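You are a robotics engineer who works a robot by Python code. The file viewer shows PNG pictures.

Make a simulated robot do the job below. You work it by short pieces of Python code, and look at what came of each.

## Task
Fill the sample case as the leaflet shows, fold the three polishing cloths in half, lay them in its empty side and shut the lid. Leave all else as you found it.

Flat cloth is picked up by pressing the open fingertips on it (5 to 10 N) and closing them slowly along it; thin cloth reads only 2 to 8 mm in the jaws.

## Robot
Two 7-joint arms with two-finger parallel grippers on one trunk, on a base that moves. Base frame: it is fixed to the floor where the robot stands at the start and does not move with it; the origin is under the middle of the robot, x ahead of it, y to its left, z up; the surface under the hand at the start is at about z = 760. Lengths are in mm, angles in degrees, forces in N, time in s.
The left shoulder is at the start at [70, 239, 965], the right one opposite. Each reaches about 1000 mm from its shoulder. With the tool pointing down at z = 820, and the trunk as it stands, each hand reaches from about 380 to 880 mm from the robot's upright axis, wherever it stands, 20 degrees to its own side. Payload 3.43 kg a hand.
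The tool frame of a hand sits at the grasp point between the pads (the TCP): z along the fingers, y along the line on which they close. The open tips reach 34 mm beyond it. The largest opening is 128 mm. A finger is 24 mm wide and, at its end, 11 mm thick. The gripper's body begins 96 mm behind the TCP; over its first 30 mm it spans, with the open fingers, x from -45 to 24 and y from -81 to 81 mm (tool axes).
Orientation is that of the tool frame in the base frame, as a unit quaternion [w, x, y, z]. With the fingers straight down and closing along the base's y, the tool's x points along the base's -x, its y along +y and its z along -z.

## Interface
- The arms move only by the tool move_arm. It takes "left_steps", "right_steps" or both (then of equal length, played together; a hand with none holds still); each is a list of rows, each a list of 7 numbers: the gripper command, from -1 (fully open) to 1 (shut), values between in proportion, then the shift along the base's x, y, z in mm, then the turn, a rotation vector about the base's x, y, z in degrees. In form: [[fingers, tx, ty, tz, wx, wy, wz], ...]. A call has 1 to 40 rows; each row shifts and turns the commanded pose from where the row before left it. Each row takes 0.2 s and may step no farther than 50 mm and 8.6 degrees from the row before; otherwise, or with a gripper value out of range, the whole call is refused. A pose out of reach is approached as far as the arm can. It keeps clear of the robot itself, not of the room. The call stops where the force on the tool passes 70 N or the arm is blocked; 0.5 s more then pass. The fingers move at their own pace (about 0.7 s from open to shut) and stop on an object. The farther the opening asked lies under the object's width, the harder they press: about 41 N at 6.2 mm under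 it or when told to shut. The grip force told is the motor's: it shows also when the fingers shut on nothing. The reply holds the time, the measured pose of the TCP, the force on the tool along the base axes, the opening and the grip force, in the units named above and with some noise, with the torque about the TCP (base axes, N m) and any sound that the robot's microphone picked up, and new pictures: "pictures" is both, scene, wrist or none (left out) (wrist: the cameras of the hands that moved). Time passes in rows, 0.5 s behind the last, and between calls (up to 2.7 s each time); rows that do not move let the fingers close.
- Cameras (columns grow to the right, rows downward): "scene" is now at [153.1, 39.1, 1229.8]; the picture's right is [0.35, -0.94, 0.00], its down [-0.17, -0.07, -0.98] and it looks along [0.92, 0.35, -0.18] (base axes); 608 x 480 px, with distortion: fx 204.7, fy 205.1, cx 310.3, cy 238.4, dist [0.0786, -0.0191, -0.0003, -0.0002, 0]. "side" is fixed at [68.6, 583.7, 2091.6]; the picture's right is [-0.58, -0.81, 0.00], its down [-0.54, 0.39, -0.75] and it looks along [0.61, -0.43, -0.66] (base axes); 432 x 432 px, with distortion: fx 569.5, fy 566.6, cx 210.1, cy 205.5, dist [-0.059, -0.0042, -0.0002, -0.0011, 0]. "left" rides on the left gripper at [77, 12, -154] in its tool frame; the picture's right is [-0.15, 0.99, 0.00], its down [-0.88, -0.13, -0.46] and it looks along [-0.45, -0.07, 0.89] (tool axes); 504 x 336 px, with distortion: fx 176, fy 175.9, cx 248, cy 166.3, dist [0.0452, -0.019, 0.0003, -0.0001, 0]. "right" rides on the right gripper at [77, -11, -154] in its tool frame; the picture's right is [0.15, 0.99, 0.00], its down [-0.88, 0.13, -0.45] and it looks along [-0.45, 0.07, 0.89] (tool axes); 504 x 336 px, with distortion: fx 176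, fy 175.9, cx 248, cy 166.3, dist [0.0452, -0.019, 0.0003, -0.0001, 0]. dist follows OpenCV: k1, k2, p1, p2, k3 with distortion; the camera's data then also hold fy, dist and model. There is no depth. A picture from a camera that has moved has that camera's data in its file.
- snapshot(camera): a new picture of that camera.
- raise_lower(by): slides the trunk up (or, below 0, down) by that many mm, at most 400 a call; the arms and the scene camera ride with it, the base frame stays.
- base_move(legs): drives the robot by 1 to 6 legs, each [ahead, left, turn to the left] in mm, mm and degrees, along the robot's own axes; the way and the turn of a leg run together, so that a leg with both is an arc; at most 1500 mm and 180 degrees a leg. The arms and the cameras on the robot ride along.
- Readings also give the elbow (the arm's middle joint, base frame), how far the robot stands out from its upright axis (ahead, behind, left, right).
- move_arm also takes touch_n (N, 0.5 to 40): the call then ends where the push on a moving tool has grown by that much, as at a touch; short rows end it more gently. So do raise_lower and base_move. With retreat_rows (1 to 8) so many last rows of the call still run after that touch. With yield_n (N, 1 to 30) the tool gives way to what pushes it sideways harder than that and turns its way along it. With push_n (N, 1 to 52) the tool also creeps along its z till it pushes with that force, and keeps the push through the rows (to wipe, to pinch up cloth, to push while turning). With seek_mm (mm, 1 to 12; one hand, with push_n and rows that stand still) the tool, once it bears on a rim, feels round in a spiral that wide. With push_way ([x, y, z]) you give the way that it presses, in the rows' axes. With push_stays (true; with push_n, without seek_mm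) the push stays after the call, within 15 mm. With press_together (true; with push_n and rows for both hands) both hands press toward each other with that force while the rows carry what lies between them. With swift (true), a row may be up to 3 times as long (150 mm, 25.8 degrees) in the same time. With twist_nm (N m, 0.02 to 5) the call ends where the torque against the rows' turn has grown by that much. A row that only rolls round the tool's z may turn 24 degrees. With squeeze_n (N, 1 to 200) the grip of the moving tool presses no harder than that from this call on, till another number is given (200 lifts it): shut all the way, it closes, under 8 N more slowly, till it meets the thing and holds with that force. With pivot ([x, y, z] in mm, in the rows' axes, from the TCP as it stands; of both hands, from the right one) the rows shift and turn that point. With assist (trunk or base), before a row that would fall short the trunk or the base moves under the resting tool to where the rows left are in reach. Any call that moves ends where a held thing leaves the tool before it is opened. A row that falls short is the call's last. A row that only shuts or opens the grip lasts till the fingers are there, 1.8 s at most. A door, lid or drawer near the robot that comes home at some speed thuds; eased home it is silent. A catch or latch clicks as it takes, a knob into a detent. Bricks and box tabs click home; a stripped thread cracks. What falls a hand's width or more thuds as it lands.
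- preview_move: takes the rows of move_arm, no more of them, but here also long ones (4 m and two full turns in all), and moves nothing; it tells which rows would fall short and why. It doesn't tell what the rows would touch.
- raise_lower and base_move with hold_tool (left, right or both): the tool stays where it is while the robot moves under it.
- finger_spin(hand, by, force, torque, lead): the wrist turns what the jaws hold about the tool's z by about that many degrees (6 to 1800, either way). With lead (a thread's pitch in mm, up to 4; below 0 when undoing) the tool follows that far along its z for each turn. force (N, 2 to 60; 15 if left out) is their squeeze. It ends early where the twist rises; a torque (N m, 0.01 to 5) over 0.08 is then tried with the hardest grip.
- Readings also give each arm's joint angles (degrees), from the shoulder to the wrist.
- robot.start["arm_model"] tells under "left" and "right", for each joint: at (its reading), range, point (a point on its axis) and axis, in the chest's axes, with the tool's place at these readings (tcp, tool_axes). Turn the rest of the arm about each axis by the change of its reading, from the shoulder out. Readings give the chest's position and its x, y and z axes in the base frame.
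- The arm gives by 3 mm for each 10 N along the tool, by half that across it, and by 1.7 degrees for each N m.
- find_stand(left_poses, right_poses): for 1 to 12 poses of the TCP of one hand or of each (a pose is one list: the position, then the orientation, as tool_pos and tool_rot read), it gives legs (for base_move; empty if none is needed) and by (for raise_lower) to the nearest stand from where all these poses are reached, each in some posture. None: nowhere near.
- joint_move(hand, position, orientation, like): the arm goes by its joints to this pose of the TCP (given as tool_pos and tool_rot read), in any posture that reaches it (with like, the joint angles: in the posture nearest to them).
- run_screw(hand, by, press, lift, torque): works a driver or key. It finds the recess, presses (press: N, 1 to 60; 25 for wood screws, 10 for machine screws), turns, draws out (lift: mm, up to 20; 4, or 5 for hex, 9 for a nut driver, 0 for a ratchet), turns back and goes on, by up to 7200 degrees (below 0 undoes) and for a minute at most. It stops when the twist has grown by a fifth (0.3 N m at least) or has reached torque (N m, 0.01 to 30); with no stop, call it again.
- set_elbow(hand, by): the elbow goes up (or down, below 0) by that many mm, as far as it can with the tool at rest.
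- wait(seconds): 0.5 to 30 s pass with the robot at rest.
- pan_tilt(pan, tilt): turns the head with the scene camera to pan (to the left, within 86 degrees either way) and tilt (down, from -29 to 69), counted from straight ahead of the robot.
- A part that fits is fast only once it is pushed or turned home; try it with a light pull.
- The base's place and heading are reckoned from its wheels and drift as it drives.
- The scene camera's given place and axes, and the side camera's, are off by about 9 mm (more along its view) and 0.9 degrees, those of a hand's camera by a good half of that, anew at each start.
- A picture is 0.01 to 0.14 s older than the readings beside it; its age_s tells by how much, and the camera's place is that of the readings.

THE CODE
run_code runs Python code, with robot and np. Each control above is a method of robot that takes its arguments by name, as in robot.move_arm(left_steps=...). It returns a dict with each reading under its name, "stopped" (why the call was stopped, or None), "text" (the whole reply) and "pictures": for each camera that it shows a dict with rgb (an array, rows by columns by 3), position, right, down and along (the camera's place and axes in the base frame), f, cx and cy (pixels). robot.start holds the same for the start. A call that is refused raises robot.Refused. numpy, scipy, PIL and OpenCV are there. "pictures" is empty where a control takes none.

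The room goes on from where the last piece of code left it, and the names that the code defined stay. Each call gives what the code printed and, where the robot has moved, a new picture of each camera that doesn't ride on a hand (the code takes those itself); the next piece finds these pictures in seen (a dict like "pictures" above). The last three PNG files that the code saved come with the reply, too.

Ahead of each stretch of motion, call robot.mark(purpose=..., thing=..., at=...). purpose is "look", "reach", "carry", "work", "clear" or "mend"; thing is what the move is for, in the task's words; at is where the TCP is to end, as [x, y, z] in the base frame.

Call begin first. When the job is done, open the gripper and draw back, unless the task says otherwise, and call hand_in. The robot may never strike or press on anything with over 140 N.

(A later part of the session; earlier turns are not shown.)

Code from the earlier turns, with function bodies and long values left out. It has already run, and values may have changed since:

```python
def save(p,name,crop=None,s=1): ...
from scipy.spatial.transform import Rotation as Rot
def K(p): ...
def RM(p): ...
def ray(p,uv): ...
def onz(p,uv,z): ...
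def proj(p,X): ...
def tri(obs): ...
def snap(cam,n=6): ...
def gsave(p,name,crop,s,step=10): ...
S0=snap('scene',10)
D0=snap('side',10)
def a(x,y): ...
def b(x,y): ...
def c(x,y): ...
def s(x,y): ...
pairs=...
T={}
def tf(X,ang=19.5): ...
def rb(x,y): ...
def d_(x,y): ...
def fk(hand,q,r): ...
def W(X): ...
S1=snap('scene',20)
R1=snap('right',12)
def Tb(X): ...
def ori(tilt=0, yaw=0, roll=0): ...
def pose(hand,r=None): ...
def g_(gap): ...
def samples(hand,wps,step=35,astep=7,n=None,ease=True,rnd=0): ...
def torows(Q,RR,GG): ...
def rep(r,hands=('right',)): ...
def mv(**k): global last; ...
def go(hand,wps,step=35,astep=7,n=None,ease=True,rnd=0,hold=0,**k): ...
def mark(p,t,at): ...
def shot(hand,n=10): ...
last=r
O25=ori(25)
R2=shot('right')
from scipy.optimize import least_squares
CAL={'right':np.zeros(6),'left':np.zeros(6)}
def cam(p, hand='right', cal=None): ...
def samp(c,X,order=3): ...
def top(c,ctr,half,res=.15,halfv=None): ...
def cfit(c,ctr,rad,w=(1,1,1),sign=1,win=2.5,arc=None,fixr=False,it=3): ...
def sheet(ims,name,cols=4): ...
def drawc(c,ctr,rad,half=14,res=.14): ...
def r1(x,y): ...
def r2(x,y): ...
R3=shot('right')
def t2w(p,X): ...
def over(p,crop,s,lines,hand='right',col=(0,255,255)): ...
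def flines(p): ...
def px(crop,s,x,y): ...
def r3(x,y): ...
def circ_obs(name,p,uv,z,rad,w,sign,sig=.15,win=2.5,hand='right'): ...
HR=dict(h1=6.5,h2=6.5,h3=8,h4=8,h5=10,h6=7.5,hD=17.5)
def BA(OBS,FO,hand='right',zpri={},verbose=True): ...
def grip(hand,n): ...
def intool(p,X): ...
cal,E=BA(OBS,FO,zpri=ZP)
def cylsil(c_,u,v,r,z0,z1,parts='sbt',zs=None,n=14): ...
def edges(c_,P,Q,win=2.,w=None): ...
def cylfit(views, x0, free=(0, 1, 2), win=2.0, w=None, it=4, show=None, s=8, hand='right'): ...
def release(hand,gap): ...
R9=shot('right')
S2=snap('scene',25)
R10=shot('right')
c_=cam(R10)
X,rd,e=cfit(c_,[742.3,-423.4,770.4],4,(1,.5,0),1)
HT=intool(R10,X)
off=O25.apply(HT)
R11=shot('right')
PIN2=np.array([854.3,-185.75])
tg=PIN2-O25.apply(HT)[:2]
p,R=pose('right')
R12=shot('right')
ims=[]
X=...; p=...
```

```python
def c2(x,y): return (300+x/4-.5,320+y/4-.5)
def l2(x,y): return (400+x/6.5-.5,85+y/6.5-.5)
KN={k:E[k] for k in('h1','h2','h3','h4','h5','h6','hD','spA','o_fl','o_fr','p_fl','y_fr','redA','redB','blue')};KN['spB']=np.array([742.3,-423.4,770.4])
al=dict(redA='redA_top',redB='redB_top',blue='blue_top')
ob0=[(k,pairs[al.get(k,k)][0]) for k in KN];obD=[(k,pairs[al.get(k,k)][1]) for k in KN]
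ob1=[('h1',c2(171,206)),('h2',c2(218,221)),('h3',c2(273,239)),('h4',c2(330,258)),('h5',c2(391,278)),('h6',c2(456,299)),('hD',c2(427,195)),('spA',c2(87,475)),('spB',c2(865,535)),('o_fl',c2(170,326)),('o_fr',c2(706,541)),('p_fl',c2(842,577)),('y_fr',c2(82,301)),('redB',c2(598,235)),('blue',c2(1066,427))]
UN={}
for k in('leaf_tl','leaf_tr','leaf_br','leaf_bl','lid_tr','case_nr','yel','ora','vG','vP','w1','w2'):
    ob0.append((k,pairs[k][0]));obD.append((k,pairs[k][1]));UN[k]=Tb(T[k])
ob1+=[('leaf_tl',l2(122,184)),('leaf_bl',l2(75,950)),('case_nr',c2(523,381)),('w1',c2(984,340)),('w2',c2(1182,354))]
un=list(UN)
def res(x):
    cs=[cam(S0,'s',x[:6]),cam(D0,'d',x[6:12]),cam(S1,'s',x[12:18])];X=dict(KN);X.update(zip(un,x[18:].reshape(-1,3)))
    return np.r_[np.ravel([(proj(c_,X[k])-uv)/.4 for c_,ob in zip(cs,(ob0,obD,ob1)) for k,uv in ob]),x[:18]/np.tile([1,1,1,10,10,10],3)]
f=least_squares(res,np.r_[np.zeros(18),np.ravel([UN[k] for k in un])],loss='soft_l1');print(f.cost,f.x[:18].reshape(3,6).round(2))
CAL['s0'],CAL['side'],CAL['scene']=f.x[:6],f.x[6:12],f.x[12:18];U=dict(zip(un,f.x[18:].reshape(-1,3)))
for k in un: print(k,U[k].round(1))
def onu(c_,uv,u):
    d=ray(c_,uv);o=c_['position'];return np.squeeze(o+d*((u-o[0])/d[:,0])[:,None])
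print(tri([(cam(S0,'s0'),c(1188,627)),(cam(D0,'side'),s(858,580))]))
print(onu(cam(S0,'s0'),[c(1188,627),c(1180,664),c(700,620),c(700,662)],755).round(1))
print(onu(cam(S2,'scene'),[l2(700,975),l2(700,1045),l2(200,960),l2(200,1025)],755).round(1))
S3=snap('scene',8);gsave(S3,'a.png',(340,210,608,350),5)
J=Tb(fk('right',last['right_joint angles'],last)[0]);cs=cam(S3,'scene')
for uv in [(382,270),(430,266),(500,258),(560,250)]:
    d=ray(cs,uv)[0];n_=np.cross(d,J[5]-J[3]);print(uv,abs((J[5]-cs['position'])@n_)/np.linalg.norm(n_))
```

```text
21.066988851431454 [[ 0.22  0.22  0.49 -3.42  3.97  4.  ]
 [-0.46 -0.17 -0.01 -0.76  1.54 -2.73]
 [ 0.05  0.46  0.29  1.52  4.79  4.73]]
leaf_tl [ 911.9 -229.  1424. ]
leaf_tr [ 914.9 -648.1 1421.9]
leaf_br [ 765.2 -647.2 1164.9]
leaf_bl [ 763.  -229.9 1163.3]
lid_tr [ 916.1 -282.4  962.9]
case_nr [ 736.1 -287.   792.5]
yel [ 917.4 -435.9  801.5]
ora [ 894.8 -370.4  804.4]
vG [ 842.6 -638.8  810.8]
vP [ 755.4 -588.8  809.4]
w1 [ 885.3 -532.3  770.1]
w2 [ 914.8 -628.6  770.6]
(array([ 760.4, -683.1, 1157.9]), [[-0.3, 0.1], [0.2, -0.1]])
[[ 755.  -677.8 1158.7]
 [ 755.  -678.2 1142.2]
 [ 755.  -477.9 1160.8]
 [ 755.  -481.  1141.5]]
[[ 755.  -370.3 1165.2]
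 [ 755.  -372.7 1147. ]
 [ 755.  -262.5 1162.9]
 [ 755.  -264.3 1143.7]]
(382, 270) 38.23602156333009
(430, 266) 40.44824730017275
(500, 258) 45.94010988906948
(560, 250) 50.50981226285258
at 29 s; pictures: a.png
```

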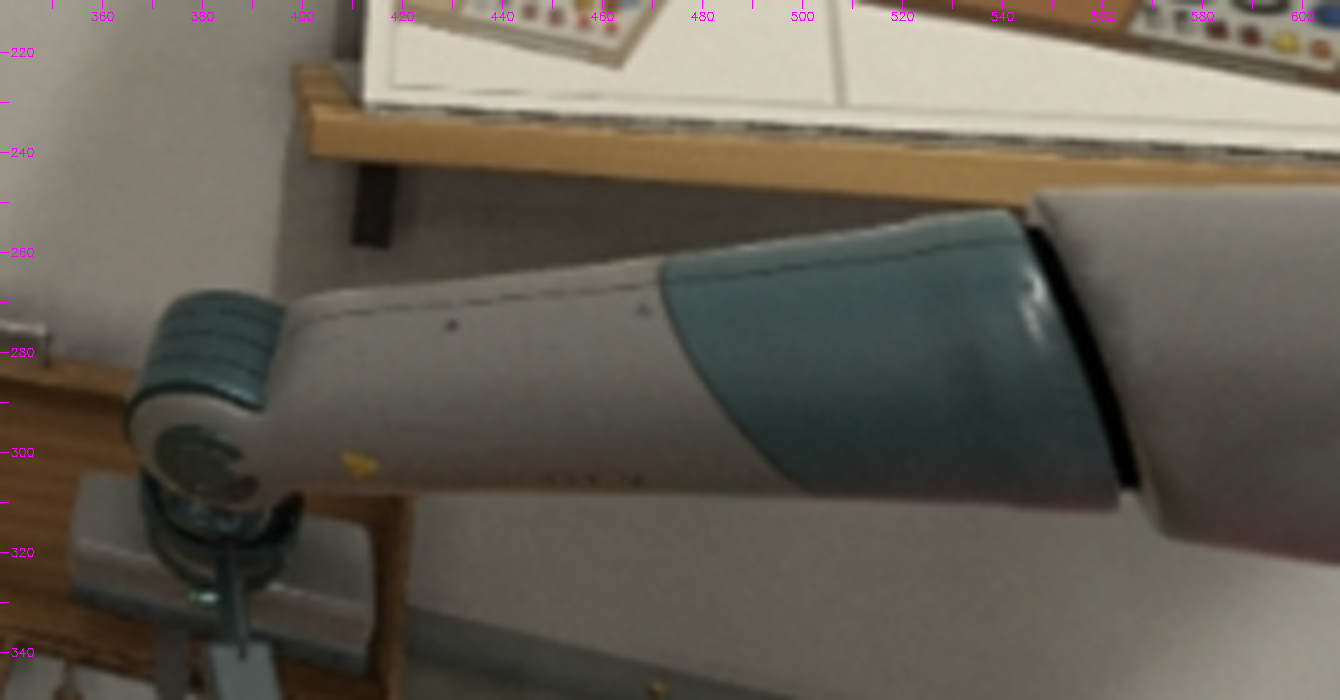

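```python
def shelfgap(r=None,hand='right'):
    r=r or last;J=Tb(fk(hand,r[hand+'_joint angles'],r)[0]);best=1e9
    for t in np.linspace(0,1,21):
        p=J[5]+(J[3]-J[5])*t;q=np.clip(p,[757,-685,1141],[960,-200,1165]);best=min(best,np.linalg.norm(p-q)-(44+16*t))
    return round(best)
mark('clear','second spacer',[824,-188,860])
release('right',28)
mark('reach','first wheel',[876,-532,797.5])
go('right',[([824,-188,860],O25,28),([822,-400,860],O25,68),([838,-520,855],O25,72),([868,-532,828],O25,72)],step=38,rnd=1)
print('shelf gap',shelfgap())
R13=shot('right');gsave(R13,'a.png',(90,80,400,230),4.2,step=20)
c_=cam(R13);print(cfit(c_,[885,-532,771],4,(1,1,1),1),cfit(c_,[885,-532,771],18.5,(1,1,1),-1))
for p in (R2,R9,R13): print(cfit(cam(p),[885,-532,771],18.5,(1,1,1),-1,win=4), cfit(cam(p),[915,-628,771],18.5,(1,1,1),-1,win=4))
```

```text
right pos [ 844.3 -186.   823.6] yaw,roll,tilt [ 0.2 -0.1 24.8] F [ 0.6 -0.   0.7] M [ 0.02  0.18 -0.02] gap 27.8 0.1 elb [ 609. -482. 1145.]
{'stopped': None, 'clock': 29.3, "right joints allow a turn about the tool's z of": [270.0, -70.0], 'chest position': [220.5, -164.8, 964.4]}
right pos [ 868.  -532.4  828.5] yaw,roll,tilt [-0.   0.  25.1] F [ 0.5 -0.6  1.6] M [0.12 0.2  0.01] gap 71.0 0.0 elb [ 512. -746. 1116.]
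{'stopped': None, 'clock': 32.4, "right joints allow a turn about the tool's z of": [300.0, -40.0], 'chest position': [220.5, -166.3, 964.9]}
shelf gap 45
(array([ 885.92838788, -531.10792917,  771.        ]), np.float64(3.7557445473275264), np.float64(0.14069769256675957)) (array([ 886.18828194, -530.98607878,  771.        ]), np.float64(18.523532761652056), np.float64(0.09880282738518531))
(array([ 887.10912069, -532.75221767,  771.        ]), np.float64(18.30271169811659), np.float64(0.4548567531780652)) (array([ 915.8364723 , -628.85065845,  771.        ]), np.float64(17.945681289764252), np.float64(0.49599227548696057))
(array([ 888.38518995, -532.48517082,  771.        ]), np.float64(18.51688498856141), np.float64(0.172784232189926)) (array([ 917.65814539, -629.80043721,  771.        ]), np.float64(18.75728953636101), np.float64(0.40412566809821016))
(array([ 886.18828194, -530.98607878,  771.        ]), np.float64(18.5235327616521), np.float64(0.09880282737680801)) (array([ 915.74901863, -628.38604051,  771.        ]), np.float64(18.442667300124214), np.float64(0.15687116595751505))
at 32 s; pictures: scene, side, a.png
```

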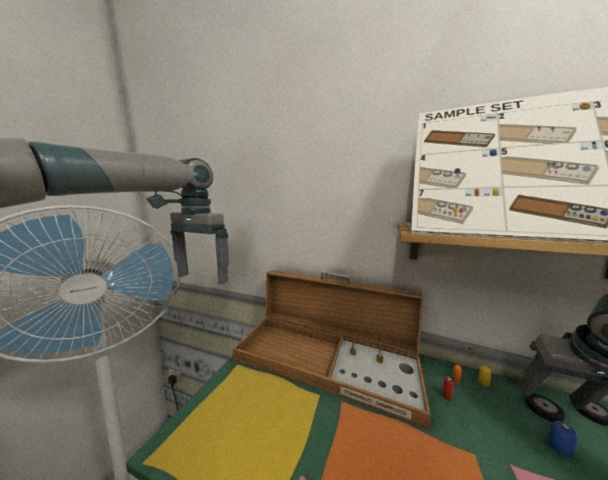

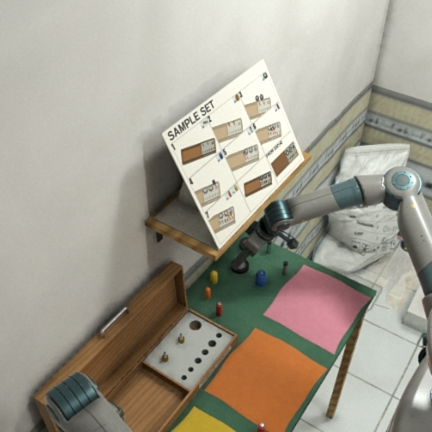

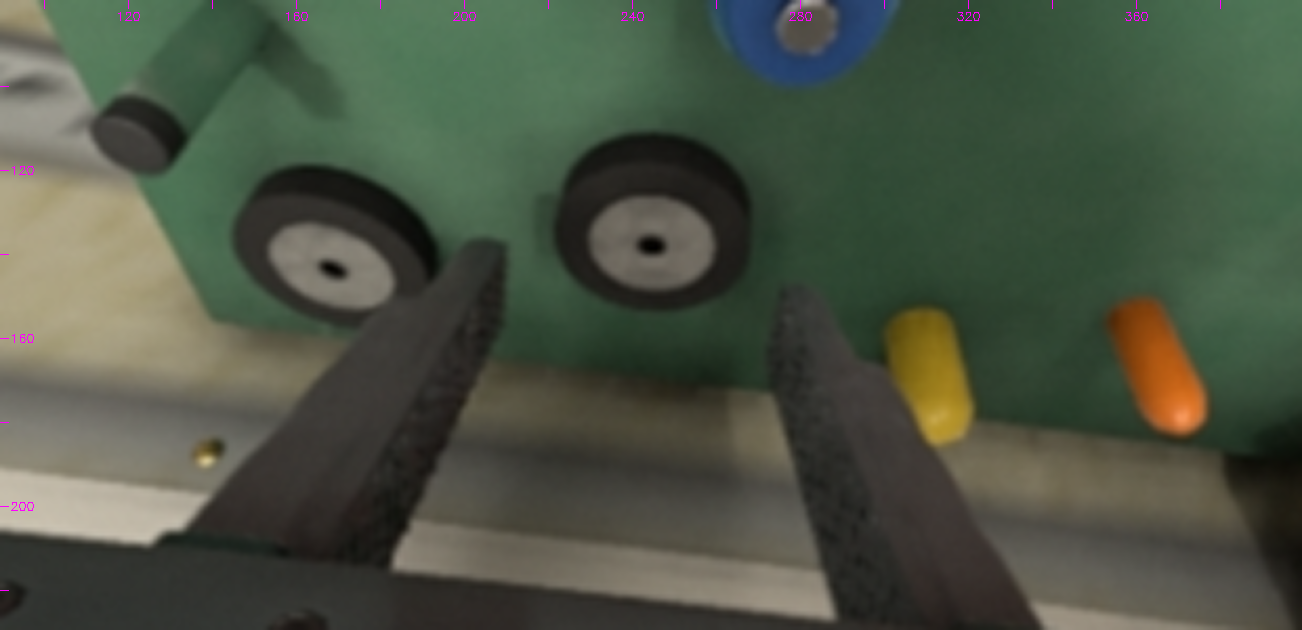

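```python
go('right',[([873,-531,812],O25,66),([875,-531,797.8],O25,66)],step=12)
R14=shot('right')
def ctri(ps,X,rad,w,sign,win=2.5,arc=None):
    ob=[]
    for p in ps:
        c_=cam(p);Y,rd,e=cfit(c_,X,rad,w,sign,win,arc);ob.append((c_,proj(c_,Y)))
    return tri(ob)
print(ctri([R2,R9,R13,R14],[885.5,-531,771.5],18.5,(1,1,1),-1,4),ctri([R13,R14],[885.5,-531,771.5],18.5,(1,1,1),-1,4))
grip('right',22)
R15=shot('right');gsave(R15,'a.png',(170,100,330,190),7.5,step=10)
for p in (R13,R14,R15):
    c_=cam(p);print(cfit(c_,[885.5,-531,771.7],18.5,(1,1,1),-1),cfit(c_,[885.5,-531,771.7],4,(1,1,1),1))
print(cylfit([(R13,'bt',None),(R14,'bt',None)],[885.3,-531,28,760,772],free=(0,1,2,3,4),w=(0,1,0)))
```

```text
right pos [ 874.9 -530.9  798.2] yaw,roll,tilt [-0.2 -0.1 24.9] F [ 1.5 -0.1  1.4] M [0.03 0.37 0.  ] gap 65.0 0.1 elb [ 522. -742. 1102.]
{'stopped': None, 'clock': 34.1, "right joints allow a turn about the tool's z of": [300.0, -40.0], 'chest position': [220.6, -166.2, 964.9]}
(array([ 885.1, -531.2,  772.4]), [[-0.2, -0.0], [0.2, -0.2], [-0.1, 0.1], [0.0, 0.2]]) (array([ 885.6, -531.1,  771.6]), [[-0.1, -0.0], [0.1, 0.0]])
right pos [ 874.9 -530.9  798.2] yaw,roll,tilt [-0.1 -0.1 24.8] F [ 1.5 -0.8  1.5] M [0.11 0.36 0.03] gap 55.4 19.8 elb [ 522. -742. 1102.]
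{'stopped': None, 'clock': 35.0, "right joints allow a turn about the tool's z of": [300.0, -40.0], 'chest position': [220.6, -166.2, 964.9]}
(array([ 885.53569488, -531.02091574,  771.7       ]), np.float64(18.443981952844567), np.float64(0.0988034177927517)) (array([ 885.27588311, -531.1426204 ,  771.7       ]), np.float64(3.739754770712009), np.float64(0.12441043448841738))
(array([ 885.50112303, -531.20390298,  771.7       ]), np.float64(18.515108839574918), np.float64(0.05332812506141238)) (array([ 885.24202467, -531.24940106,  771.7       ]), np.float64(3.9431840328365264), np.float64(0.05253726877804854))
(array([ 885.61190349, -531.01046267,  771.7       ]), np.float64(18.496458265828082), np.float64(0.09744824204486591)) (array([ 885.35023842, -531.04967738,  771.7       ]), np.float64(3.913738419197537), np.float64(0.04919636604465416))
(array([ 885.81, -531.03,   29.  ,  757.3 ,  770.94]), 0.09)
at 35 s; pictures: scene, side, a.png
```

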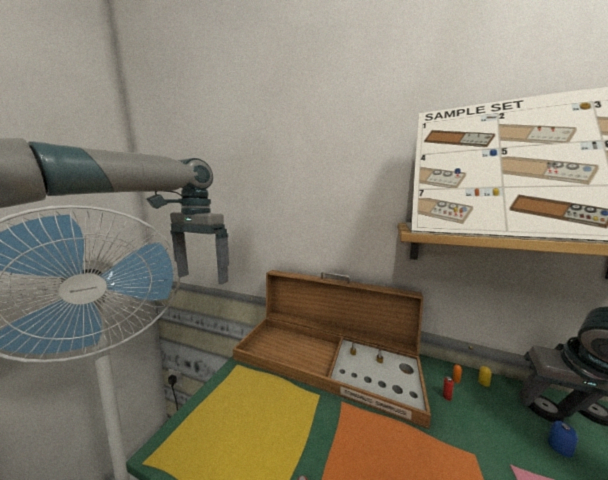

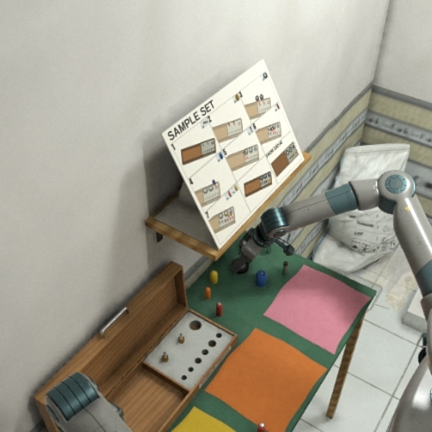

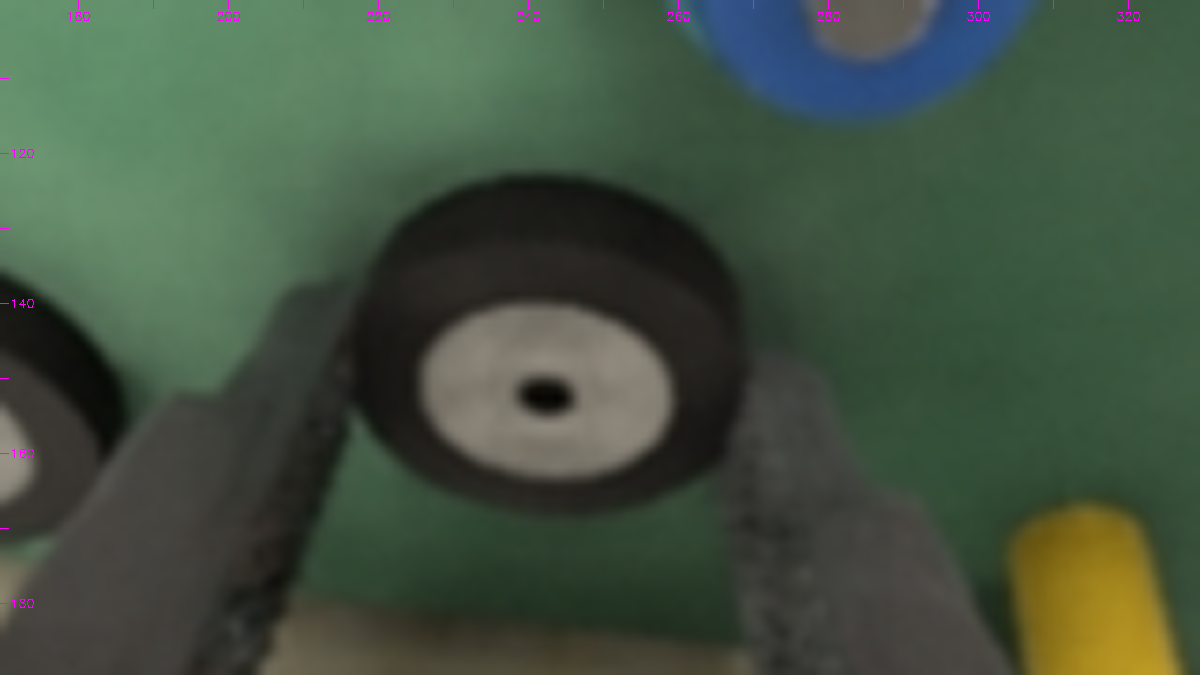

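```python
HT=intool(R15,[885.5,-531.05,771.7]);print(HT)
PIN1=np.array([853.6,-113.8]);tg=PIN1-O25.apply(HT)[:2]
mark('carry','first wheel',[*tg,835])
go('right',[([868,-531,828],O25),([846,-520,858],O25),([818,-400,864],O25),([815,-170,864],O25),([*tg,862],O25)],step=36,rnd=1)
print('shelf gap',shelfgap())
R16=shot('right');gsave(R16,'a.png',(150,80,330,180),7,step=10)
c_=cam(R16);X,rd,e=cfit(c_,t2w(R16,HT),18.5,(1,1,1),-1);print(intool(R16,X),rd,e)
for k in('h1','h2','h4','hD'): print(k,cfit(c_,E[k],HR[k]+.7,(1,1,1),1)[0]-E[k])
```

```text
[ 1.46599977 -0.07877797 28.51628124]
right pos [ 842.9 -113.1  861.9] yaw,roll,tilt [-0.2 -0.1 25.3] F [ 1.  -0.1  1.1] M [ 0.04  0.27 -0.01] gap 55.4 19.2 elb [ 604. -416. 1151.]
{'stopped': None, 'clock': 38.7, "right joints allow a turn about the tool's z of": [280.0, -70.0], 'chest position': [220.3, -164.5, 965.0]}
shelf gap 21
[ 1.40020806 -0.11517695 28.54743657] 18.41560669702815 0.10041944884405041
h1 [0.08025123 0.17792655 0.        ]
h2 [-0.00048534  0.19110006  0.        ]
h4 [0.09284304 0.29788788 0.        ]
hD [-0.00666161  0.40000741  0.        ]
at 39 s; pictures: scene, side, a.png
```

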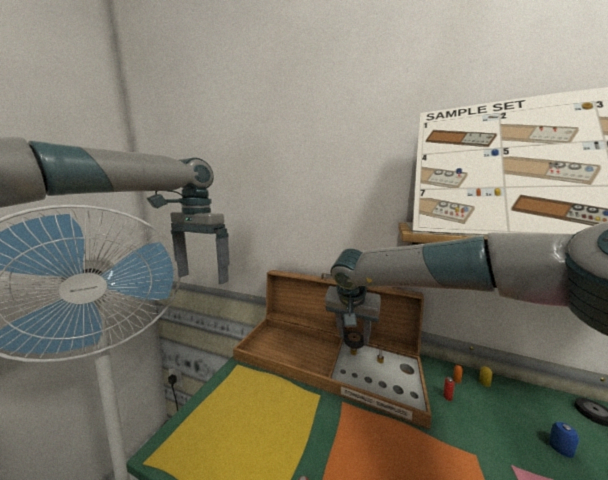

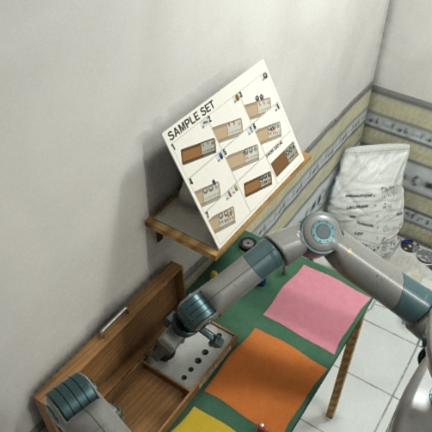

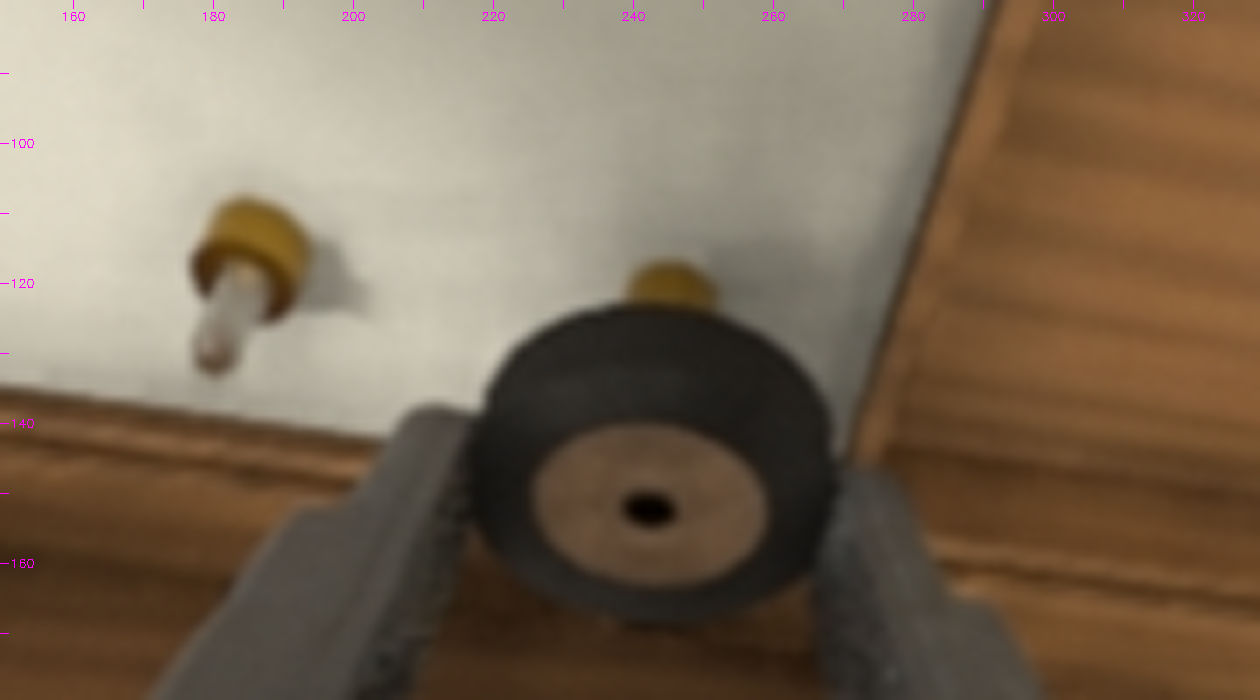

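```python
EXT={}
for h in('left','right'):
    p0=robot.start['pictures'][h];tp,tR=pose(h,robot.start);c0=cam(p0,'none');EXT[h]=(tR.inv().apply(c0['position']-tp),tR.inv()*Rot.from_matrix(RM(c0).T))
    print(h,EXT[h][0])
def toolfrom(p,h):
    c0=cam(p,'none');R=Rot.from_matrix(RM(c0).T)*EXT[h][1].inv();return c0['position']-R.apply(EXT[h][0]),R
for p in(R11,R12,R13,R14,R15,R16):
    a_,b_=toolfrom(p,'right');print((a_-p['tool'][0]).round(2),(b_*p['tool'][1].inv()).as_rotvec(degrees=True).round(2))
print(toolfrom(snap('right',1),'right')[0])
```

```text
left [  77.    12.  -153.5]
right [  76.77573845  -12.36155148 -153.97573845]
[-0.12 -0.18 -0.24] [ 0.   -0.09 -0.01]
[-0.1  -0.26 -0.28] [ 0.01 -0.1   0.02]
[-0.2  -0.18 -0.35] [-0.04 -0.06 -0.08]
[-0.28 -0.28 -0.34] [ 0.03 -0.07  0.04]
[-0.24 -0.23 -0.31] [ 0.   -0.08 -0.09]
[-0.11 -0.35 -0.41] [ 0.07 -0.04 -0.03]
[ 842.7659586  -113.49604047  861.48765835]
at 39 s; pictures: none, as the robot has not moved
```

```python
tg=np.array([842.9,-113.4])
go('right',[([*tg,857],O25),([*tg,835.5],O25)],step=4,ease=False,touch_n=5)
p,R=pose('right');print('axis err',(p+R.apply(HT))[:2]-PIN1)
R17=shot('right');gsave(R17,'a.png',(150,100,330,190),7,step=10)
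```

```text
right pos [ 842.9 -113.4  836.4] yaw,roll,tilt [ 0.2 -0.  25.1] F [ 2.1 -2.7  2.4] M [0.12 0.3  0.04] gap 55.4 19.3 elb [ 609. -416. 1138.]
{'stopped': None, 'clock': 40.5, "right joints allow a turn about the tool's z of": [280.0, -70.0], 'chest position': [220.3, -164.8, 965.0]}
axis err [0.06408764 0.37991756]
at 41 s; pictures: scene, side, a.png
```

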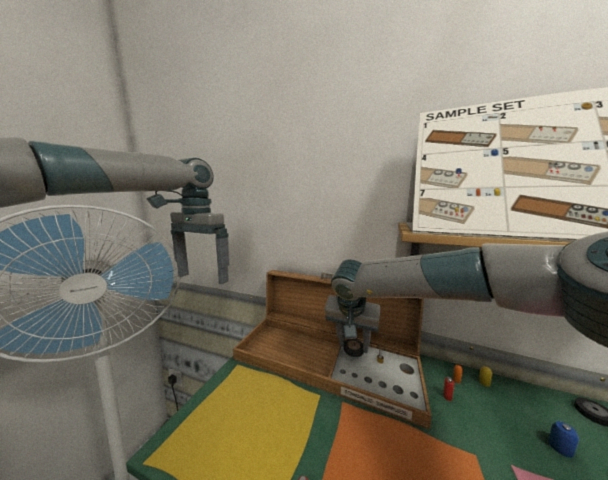

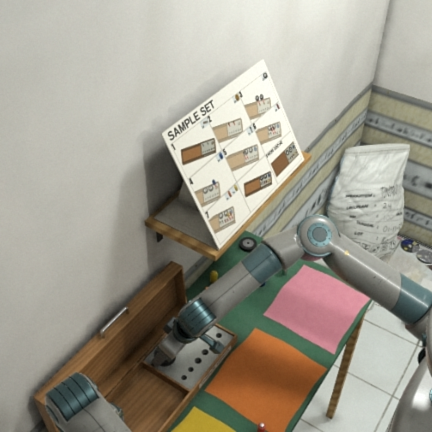

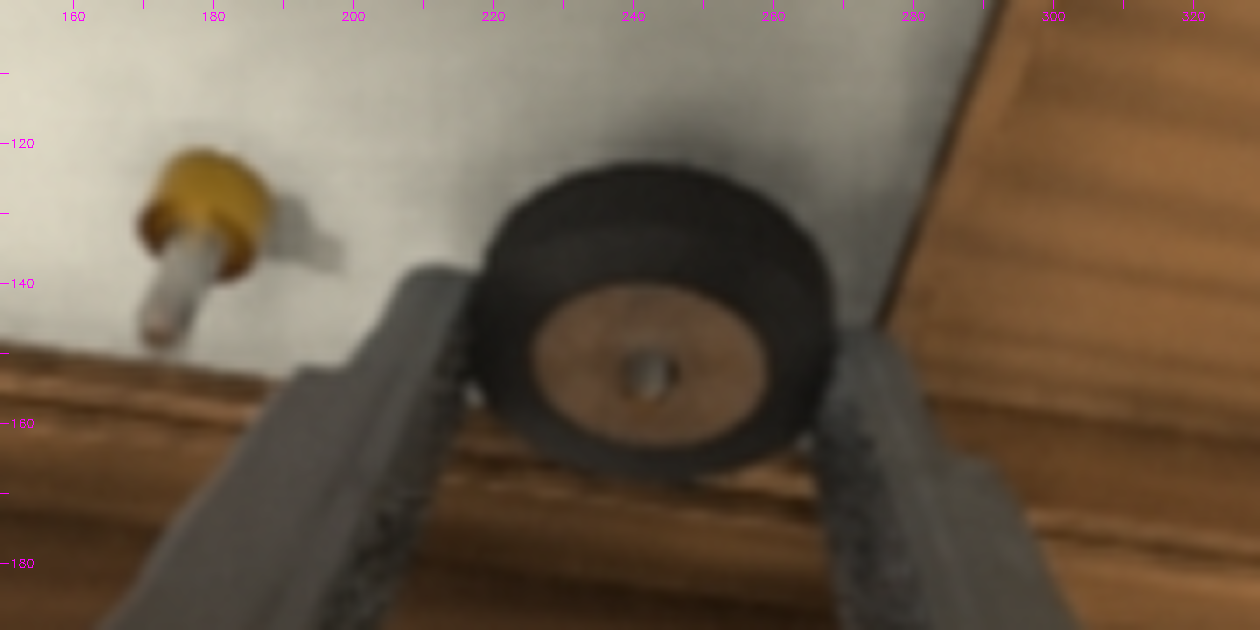

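```python
mark('clear','first wheel',[825,-116,862])
release('right',64)
mark('reach','second wheel',[905,-628.3,797.8])
go('right',[([826,-115,864],O25,64),([822,-430,862],O25,70),([864,-610,855],O25,70),([898,-628.3,826],O25,70)],step=40,rnd=1)
print('shelf gap',shelfgap())
R18=shot('right');gsave(R18,'a.png',(90,40,400,230),4.2,step=20)
c_=cam(R18);print(cfit(c_,[915,-628.3,771.7],4,(1,1,1),1),cfit(c_,[915,-628.3,771.7],18.5,(1,1,1),-1))
```

```text
right pos [ 842.9 -112.6  835.1] yaw,roll,tilt [ 0.2 -0.1 25.1] F [ 1.4 -0.3  1.3] M [0.06 0.32 0.  ] gap 64.5 0.0 elb [ 609. -415. 1137.]
{'stopped': None, 'clock': 41.3, "right joints allow a turn about the tool's z of": [280.0, -70.0], 'chest position': [220.2, -164.6, 965.0]}
right pos [ 898.1 -629.8  826.8] yaw,roll,tilt [ 0.1  0.6 24.7] F [ 0.5 -0.6  1.3] M [0.11 0.2  0.02] gap 70.5 0.0 elb [ 493. -777. 1089.]
{'stopped': None, 'clock': 45.1, "right joints allow a turn about the tool's z of": [320.0, -20.0], 'chest position': [220.8, -166.4, 965.3]}
shelf gap 44
(array([ 915.23989624, -627.70706365,  771.7       ]), np.float64(3.8529205283561847), np.float64(0.0978784432422346)) (array([ 915.52438452, -627.66164054,  771.7       ]), np.float64(18.465036653051477), np.float64(0.07433343633870493))
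at 45 s; pictures: scene, side, a.png
```

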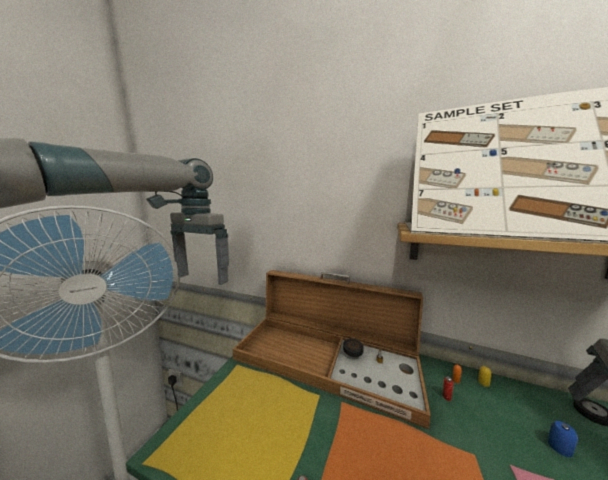

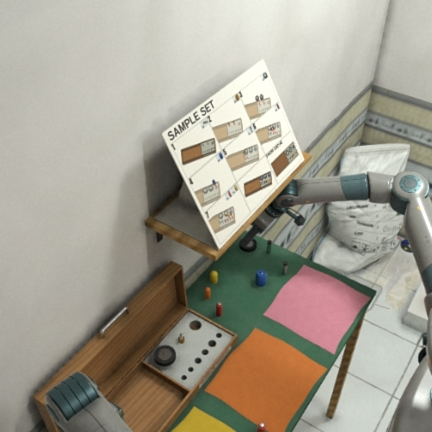

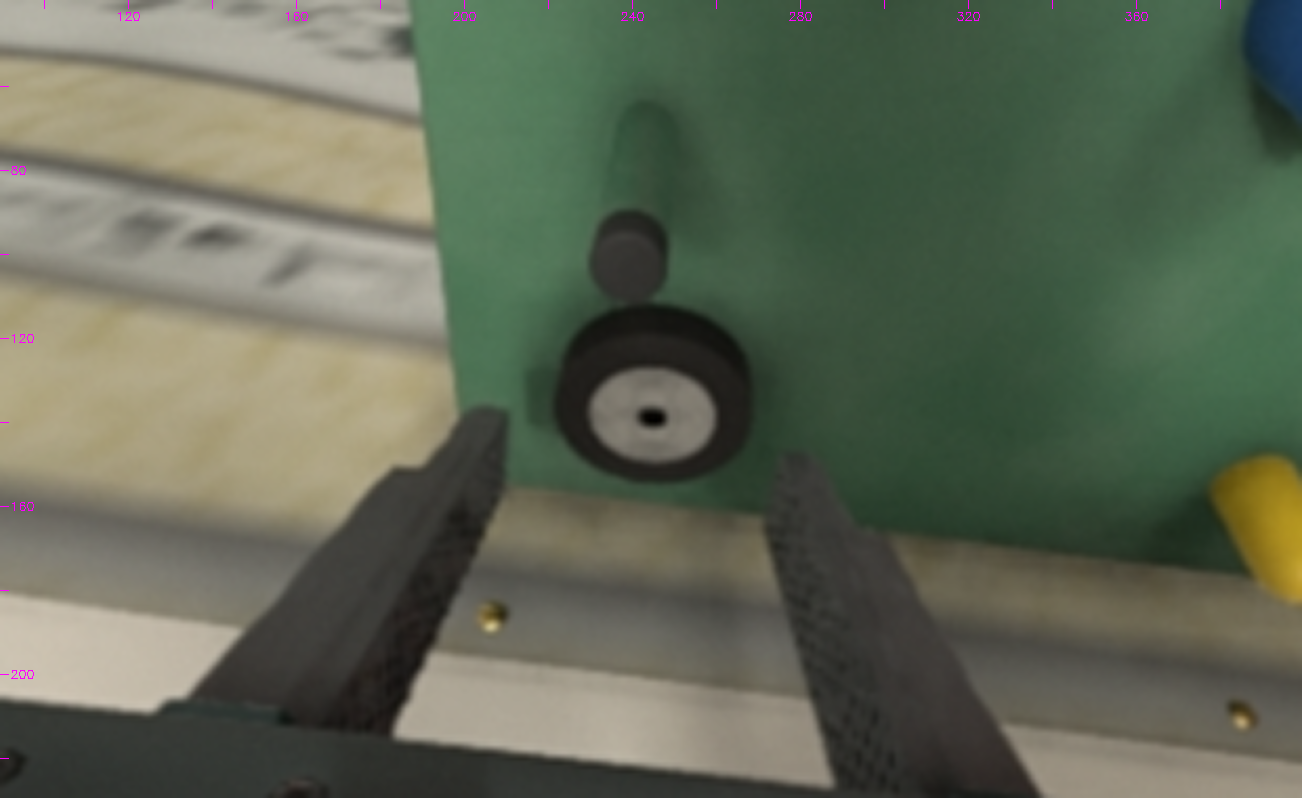

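```python
go('right',[([903,-627.9,811],O25,66),([905,-627.8,797.8],O25,66)],step=12)
grip('right',22)
R19=shot('right');c_=cam(R19);X,rd,e=cfit(c_,[915.5,-627.7,771.7],18.5,(1,1,1),-1);print(X,rd,e);HT=intool(R19,X-[.1,0,0]);print(HT)
tg=PIN2-O25.apply(HT)[:2];print(tg)
mark('carry','second wheel',[*tg,837])
go('right',[([896,-620,824],O25),([860,-555,856],O25),([822,-400,863],O25),([824,-240,863],O25),([*tg,861.5],O25)],step=36,rnd=1)
print('shelf gap',shelfgap())
R20=shot('right');gsave(R20,'a.png',(160,80,350,190),7,step=10)
c_=cam(R20);X,rd,e=cfit(c_,t2w(R20,HT),18.5,(1,1,1),-1);print(intool(R20,X),rd,e,X)
for k in('h2','h4','h5','hD'): print(k,cfit(c_,E[k],HR[k]+.7,(1,1,1),1)[0]-E[k])
```

```text
right pos [ 905.  -627.8  797.5] yaw,roll,tilt [ 0.1 -0.1 25. ] F [ 1.1 -0.6  1.1] M [0.11 0.25 0.02] gap 66.3 0.0 elb [ 503. -771. 1081.]
{'stopped': None, 'clock': 46.6, "right joints allow a turn about the tool's z of": [310.0, -30.0], 'chest position': [220.7, -166.4, 964.9]}
right pos [ 905.1 -627.9  797.5] yaw,roll,tilt [ 0.  -0.2 24.9] F [ 0.8 -0.3  1.4] M [0.18 0.21 0.04] gap 56.9 19.4 elb [ 503. -771. 1081.]
{'stopped': None, 'clock': 47.6, "right joints allow a turn about the tool's z of": [310.0, -30.0], 'chest position': [220.7, -166.4, 964.9]}
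[ 915.25849011 -628.04506817  771.7       ] 18.490643491939043 0.10117482564614377
[ 1.78914855 -0.11140532 27.62106259]
[ 844.2483538  -185.63859468]
right pos [ 844.  -184.7  861.1] yaw,roll,tilt [-0.1 -0.2 25.1] F [ 1.3 -1.2  0.6] M [0.19 0.28 0.07] gap 56.9 19.6 elb [ 601. -483. 1161.]
{'stopped': None, 'clock': 51.3, "right joints allow a turn about the tool's z of": [290.0, -70.0], 'chest position': [220.4, -165.0, 964.3]}
shelf gap 18
[ 1.40375714  0.05080062 27.80060116] 18.42104755680441 0.1002960614696935 [ 854.54372054 -184.79223306  835.32009202]
h2 [-0.09360139  0.22317369  0.        ]
h4 [-0.02774474  0.27053582  0.        ]
h5 [0.02756016 0.25203683 0.        ]
hD [-0.14614973  0.48187715  0.        ]
at 51 s; pictures: scene, side, a.png
```

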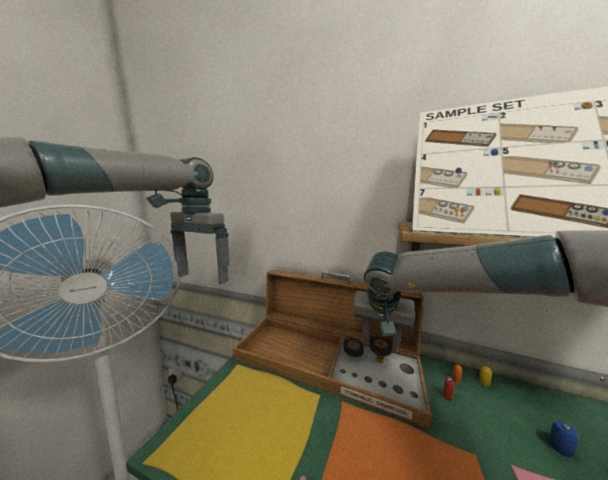

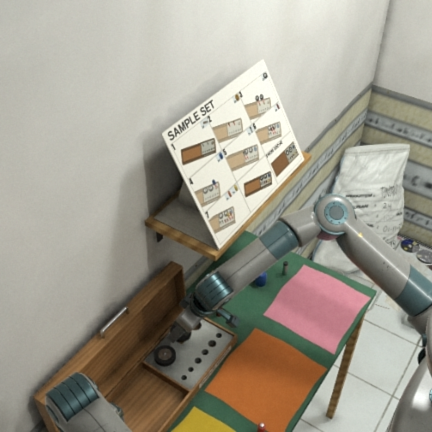

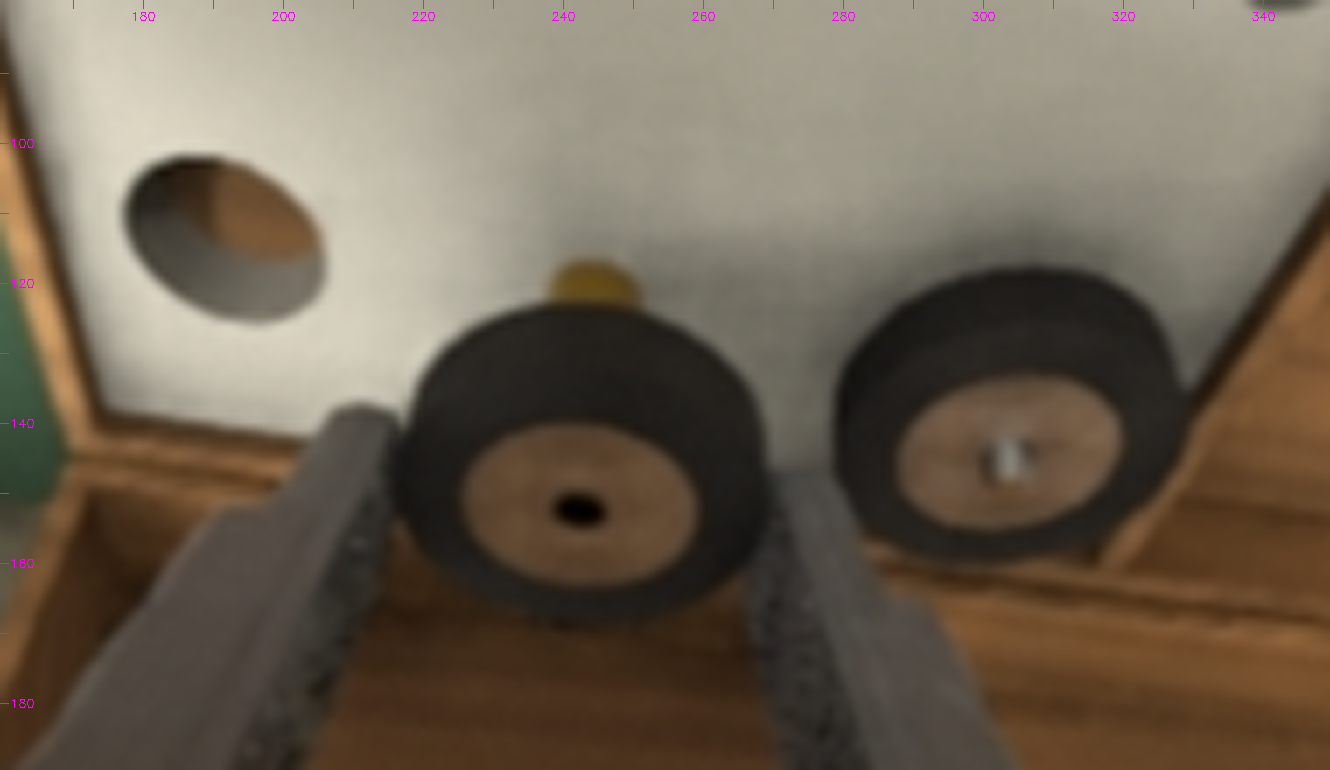

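```python
tg=np.array([843.9,-185.6])
go('right',[([*tg,858],O25),([*tg,836],O25)],step=3.5,ease=False,touch_n=5)
R21=shot('right');gsave(R21,'a.png',(160,100,350,190),7,step=10)
```

```text
right pos [ 843.9 -185.3  836.9] yaw,roll,tilt [-0.1 -0.1 25.4] F [ 4.4 -1.7  2.5] M [0.14 0.29 0.05] gap 56.9 19.7 elb [ 607. -482. 1150.]
{'stopped': None, 'clock': 53.4, "right joints allow a turn about the tool's z of": [270.0, -70.0], 'chest position': [220.5, -164.9, 964.3]}
at 53 s; pictures: scene, side, a.png
```

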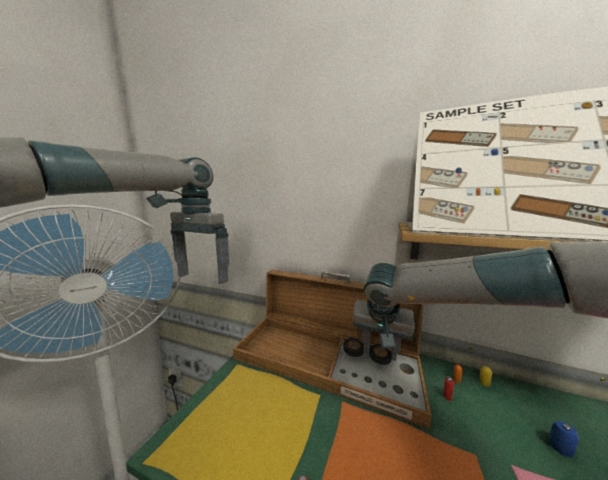

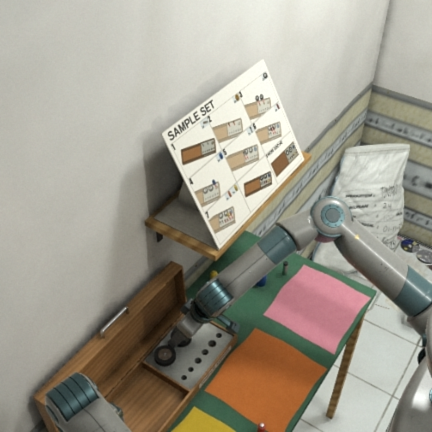

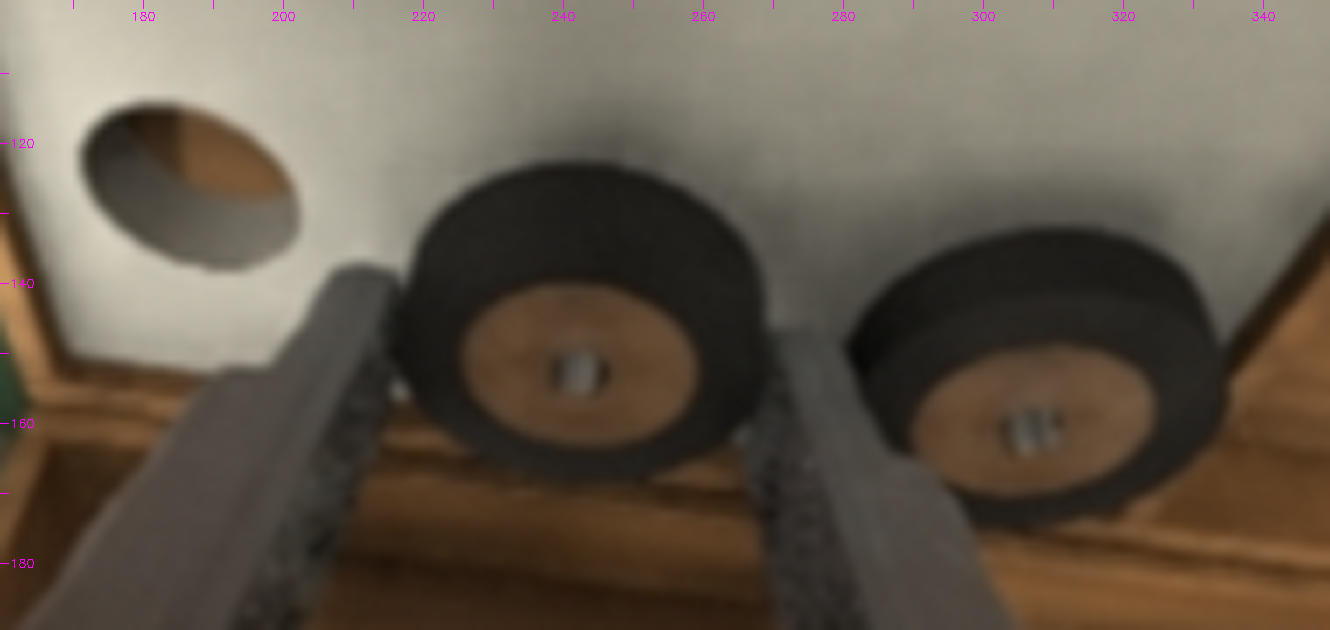

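```python
def ontoolx(p,uv,x=12,hand='right'):
    c_=cam(p,hand);o=intool(p,c_['position']);d=p['tool'][1].inv().apply(ray(c_,uv));return (o+d*((x-o[0])/d[:,0])[:,None]).round(1)
print(ontoolx(R3,[px((195,115),11,*q) for q in[(290,272),(218,440),(145,437),(80,530),(0,700),(840,525),(905,540),(1045,935)]]),R3['gap'])
ims=[]
print('blue',cylfit([(R9,'sbt',None),(R2,'sbt',None)],[795.5,-513,15.5,759.5,805],free=(0,1,2,3,4),show=ims,s=6,win=2.5))
print('yel',cylfit([(R13,'rb',(762,790)),(R9,'sb',(762,790)),(R1,'s',(762,790))],[917.4,-435,10,759.5,803],free=(0,1,2,3),show=ims,s=6,win=2.5))
print('ora',cylfit([(R13,'sb',(762,790)),(R1,'s',(762,790))],[895,-370,7,759.5,805],free=(0,1,2,3),show=ims,s=6,win=2.5))
print('redB',cylfit([(R9,'rb',(762,800)),(R1,'s',(762,800)),(R2,'sb',(762,800))],[831.5,-338,7.5,759.5,807],free=(0,1,2,3),show=ims,s=6,win=2.5))
sheet(ims,'b.png',5)
mark('clear','second wheel',[828,-186,866])
release('right',61)
mark('reach','blue cell',[785,-513,822])
go('right',[([831,-185.5,865],O25,61),([795,-330,866],O25,55),([776,-495,862],O25,46),([778,-513,850],O25,46)],step=38,rnd=1)
R22=shot('right');ims=[]
print('blue',cylfit([(R22,'sbt',None),(R9,'sbt',None),(R2,'sbt',None)],[795.5,-513,15.5,759.5,805],free=(0,1,2,3,4),show=ims,s=8,win=2.5))
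sheet(ims,'a.png',5)
```

```text
[[ 12.  -24.8  31.1]
 [ 12.  -25.  -10.4]
 [ 12.  -30.4 -11.7]
 [ 12.  -31.6 -28.6]
 [ 12.  -31.1 -51.5]
 [ 12.   24.8 -10.2]
 [ 12.   30.  -11.4]
 [ 12.   30.2 -62.1]] 29.1
blue (array([ 797.88, -513.73,   16.54,  758.77,  801.1 ]), 0.2)
yel (array([ 915.97, -435.43,   10.74,  761.07,  803.  ]), 0.1)
ora (array([ 894.84, -372.77,    7.82,  761.61,  805.  ]), 0.19)
redB (array([ 831.36, -337.96,    8.05,  760.91,  807.  ]), 0.2)
right pos [ 842.9 -185.1  835.5] yaw,roll,tilt [ 0.   0.2 25.2] F [0.7 0.2 1.7] M [-0.04  0.25 -0.06] gap 61.1 0.0 elb [ 607. -484. 1149.]
{'stopped': None, 'clock': 54.0, "right joints allow a turn about the tool's z of": [270.0, -70.0], 'chest position': [220.3, -164.9, 964.2]}
right pos [ 778.2 -514.1  850.7] yaw,roll,tilt [-0.2 -0.  24.9] F [ 1.2 -0.1  1. ] M [ 0.03  0.29 -0.02] gap 47.1 0.0 elb [ 470. -773. 1138.]
{'stopped': None, 'clock': 56.9, "right joints allow a turn about the tool's z of": [280.0, -50.0], 'chest position': [220.4, -166.4, 964.5]}
blue (array([ 796.96, -513.18,   16.55,  759.58,  799.96]), 0.19)
at 57 s; pictures: scene, side, b.png, a.png
```

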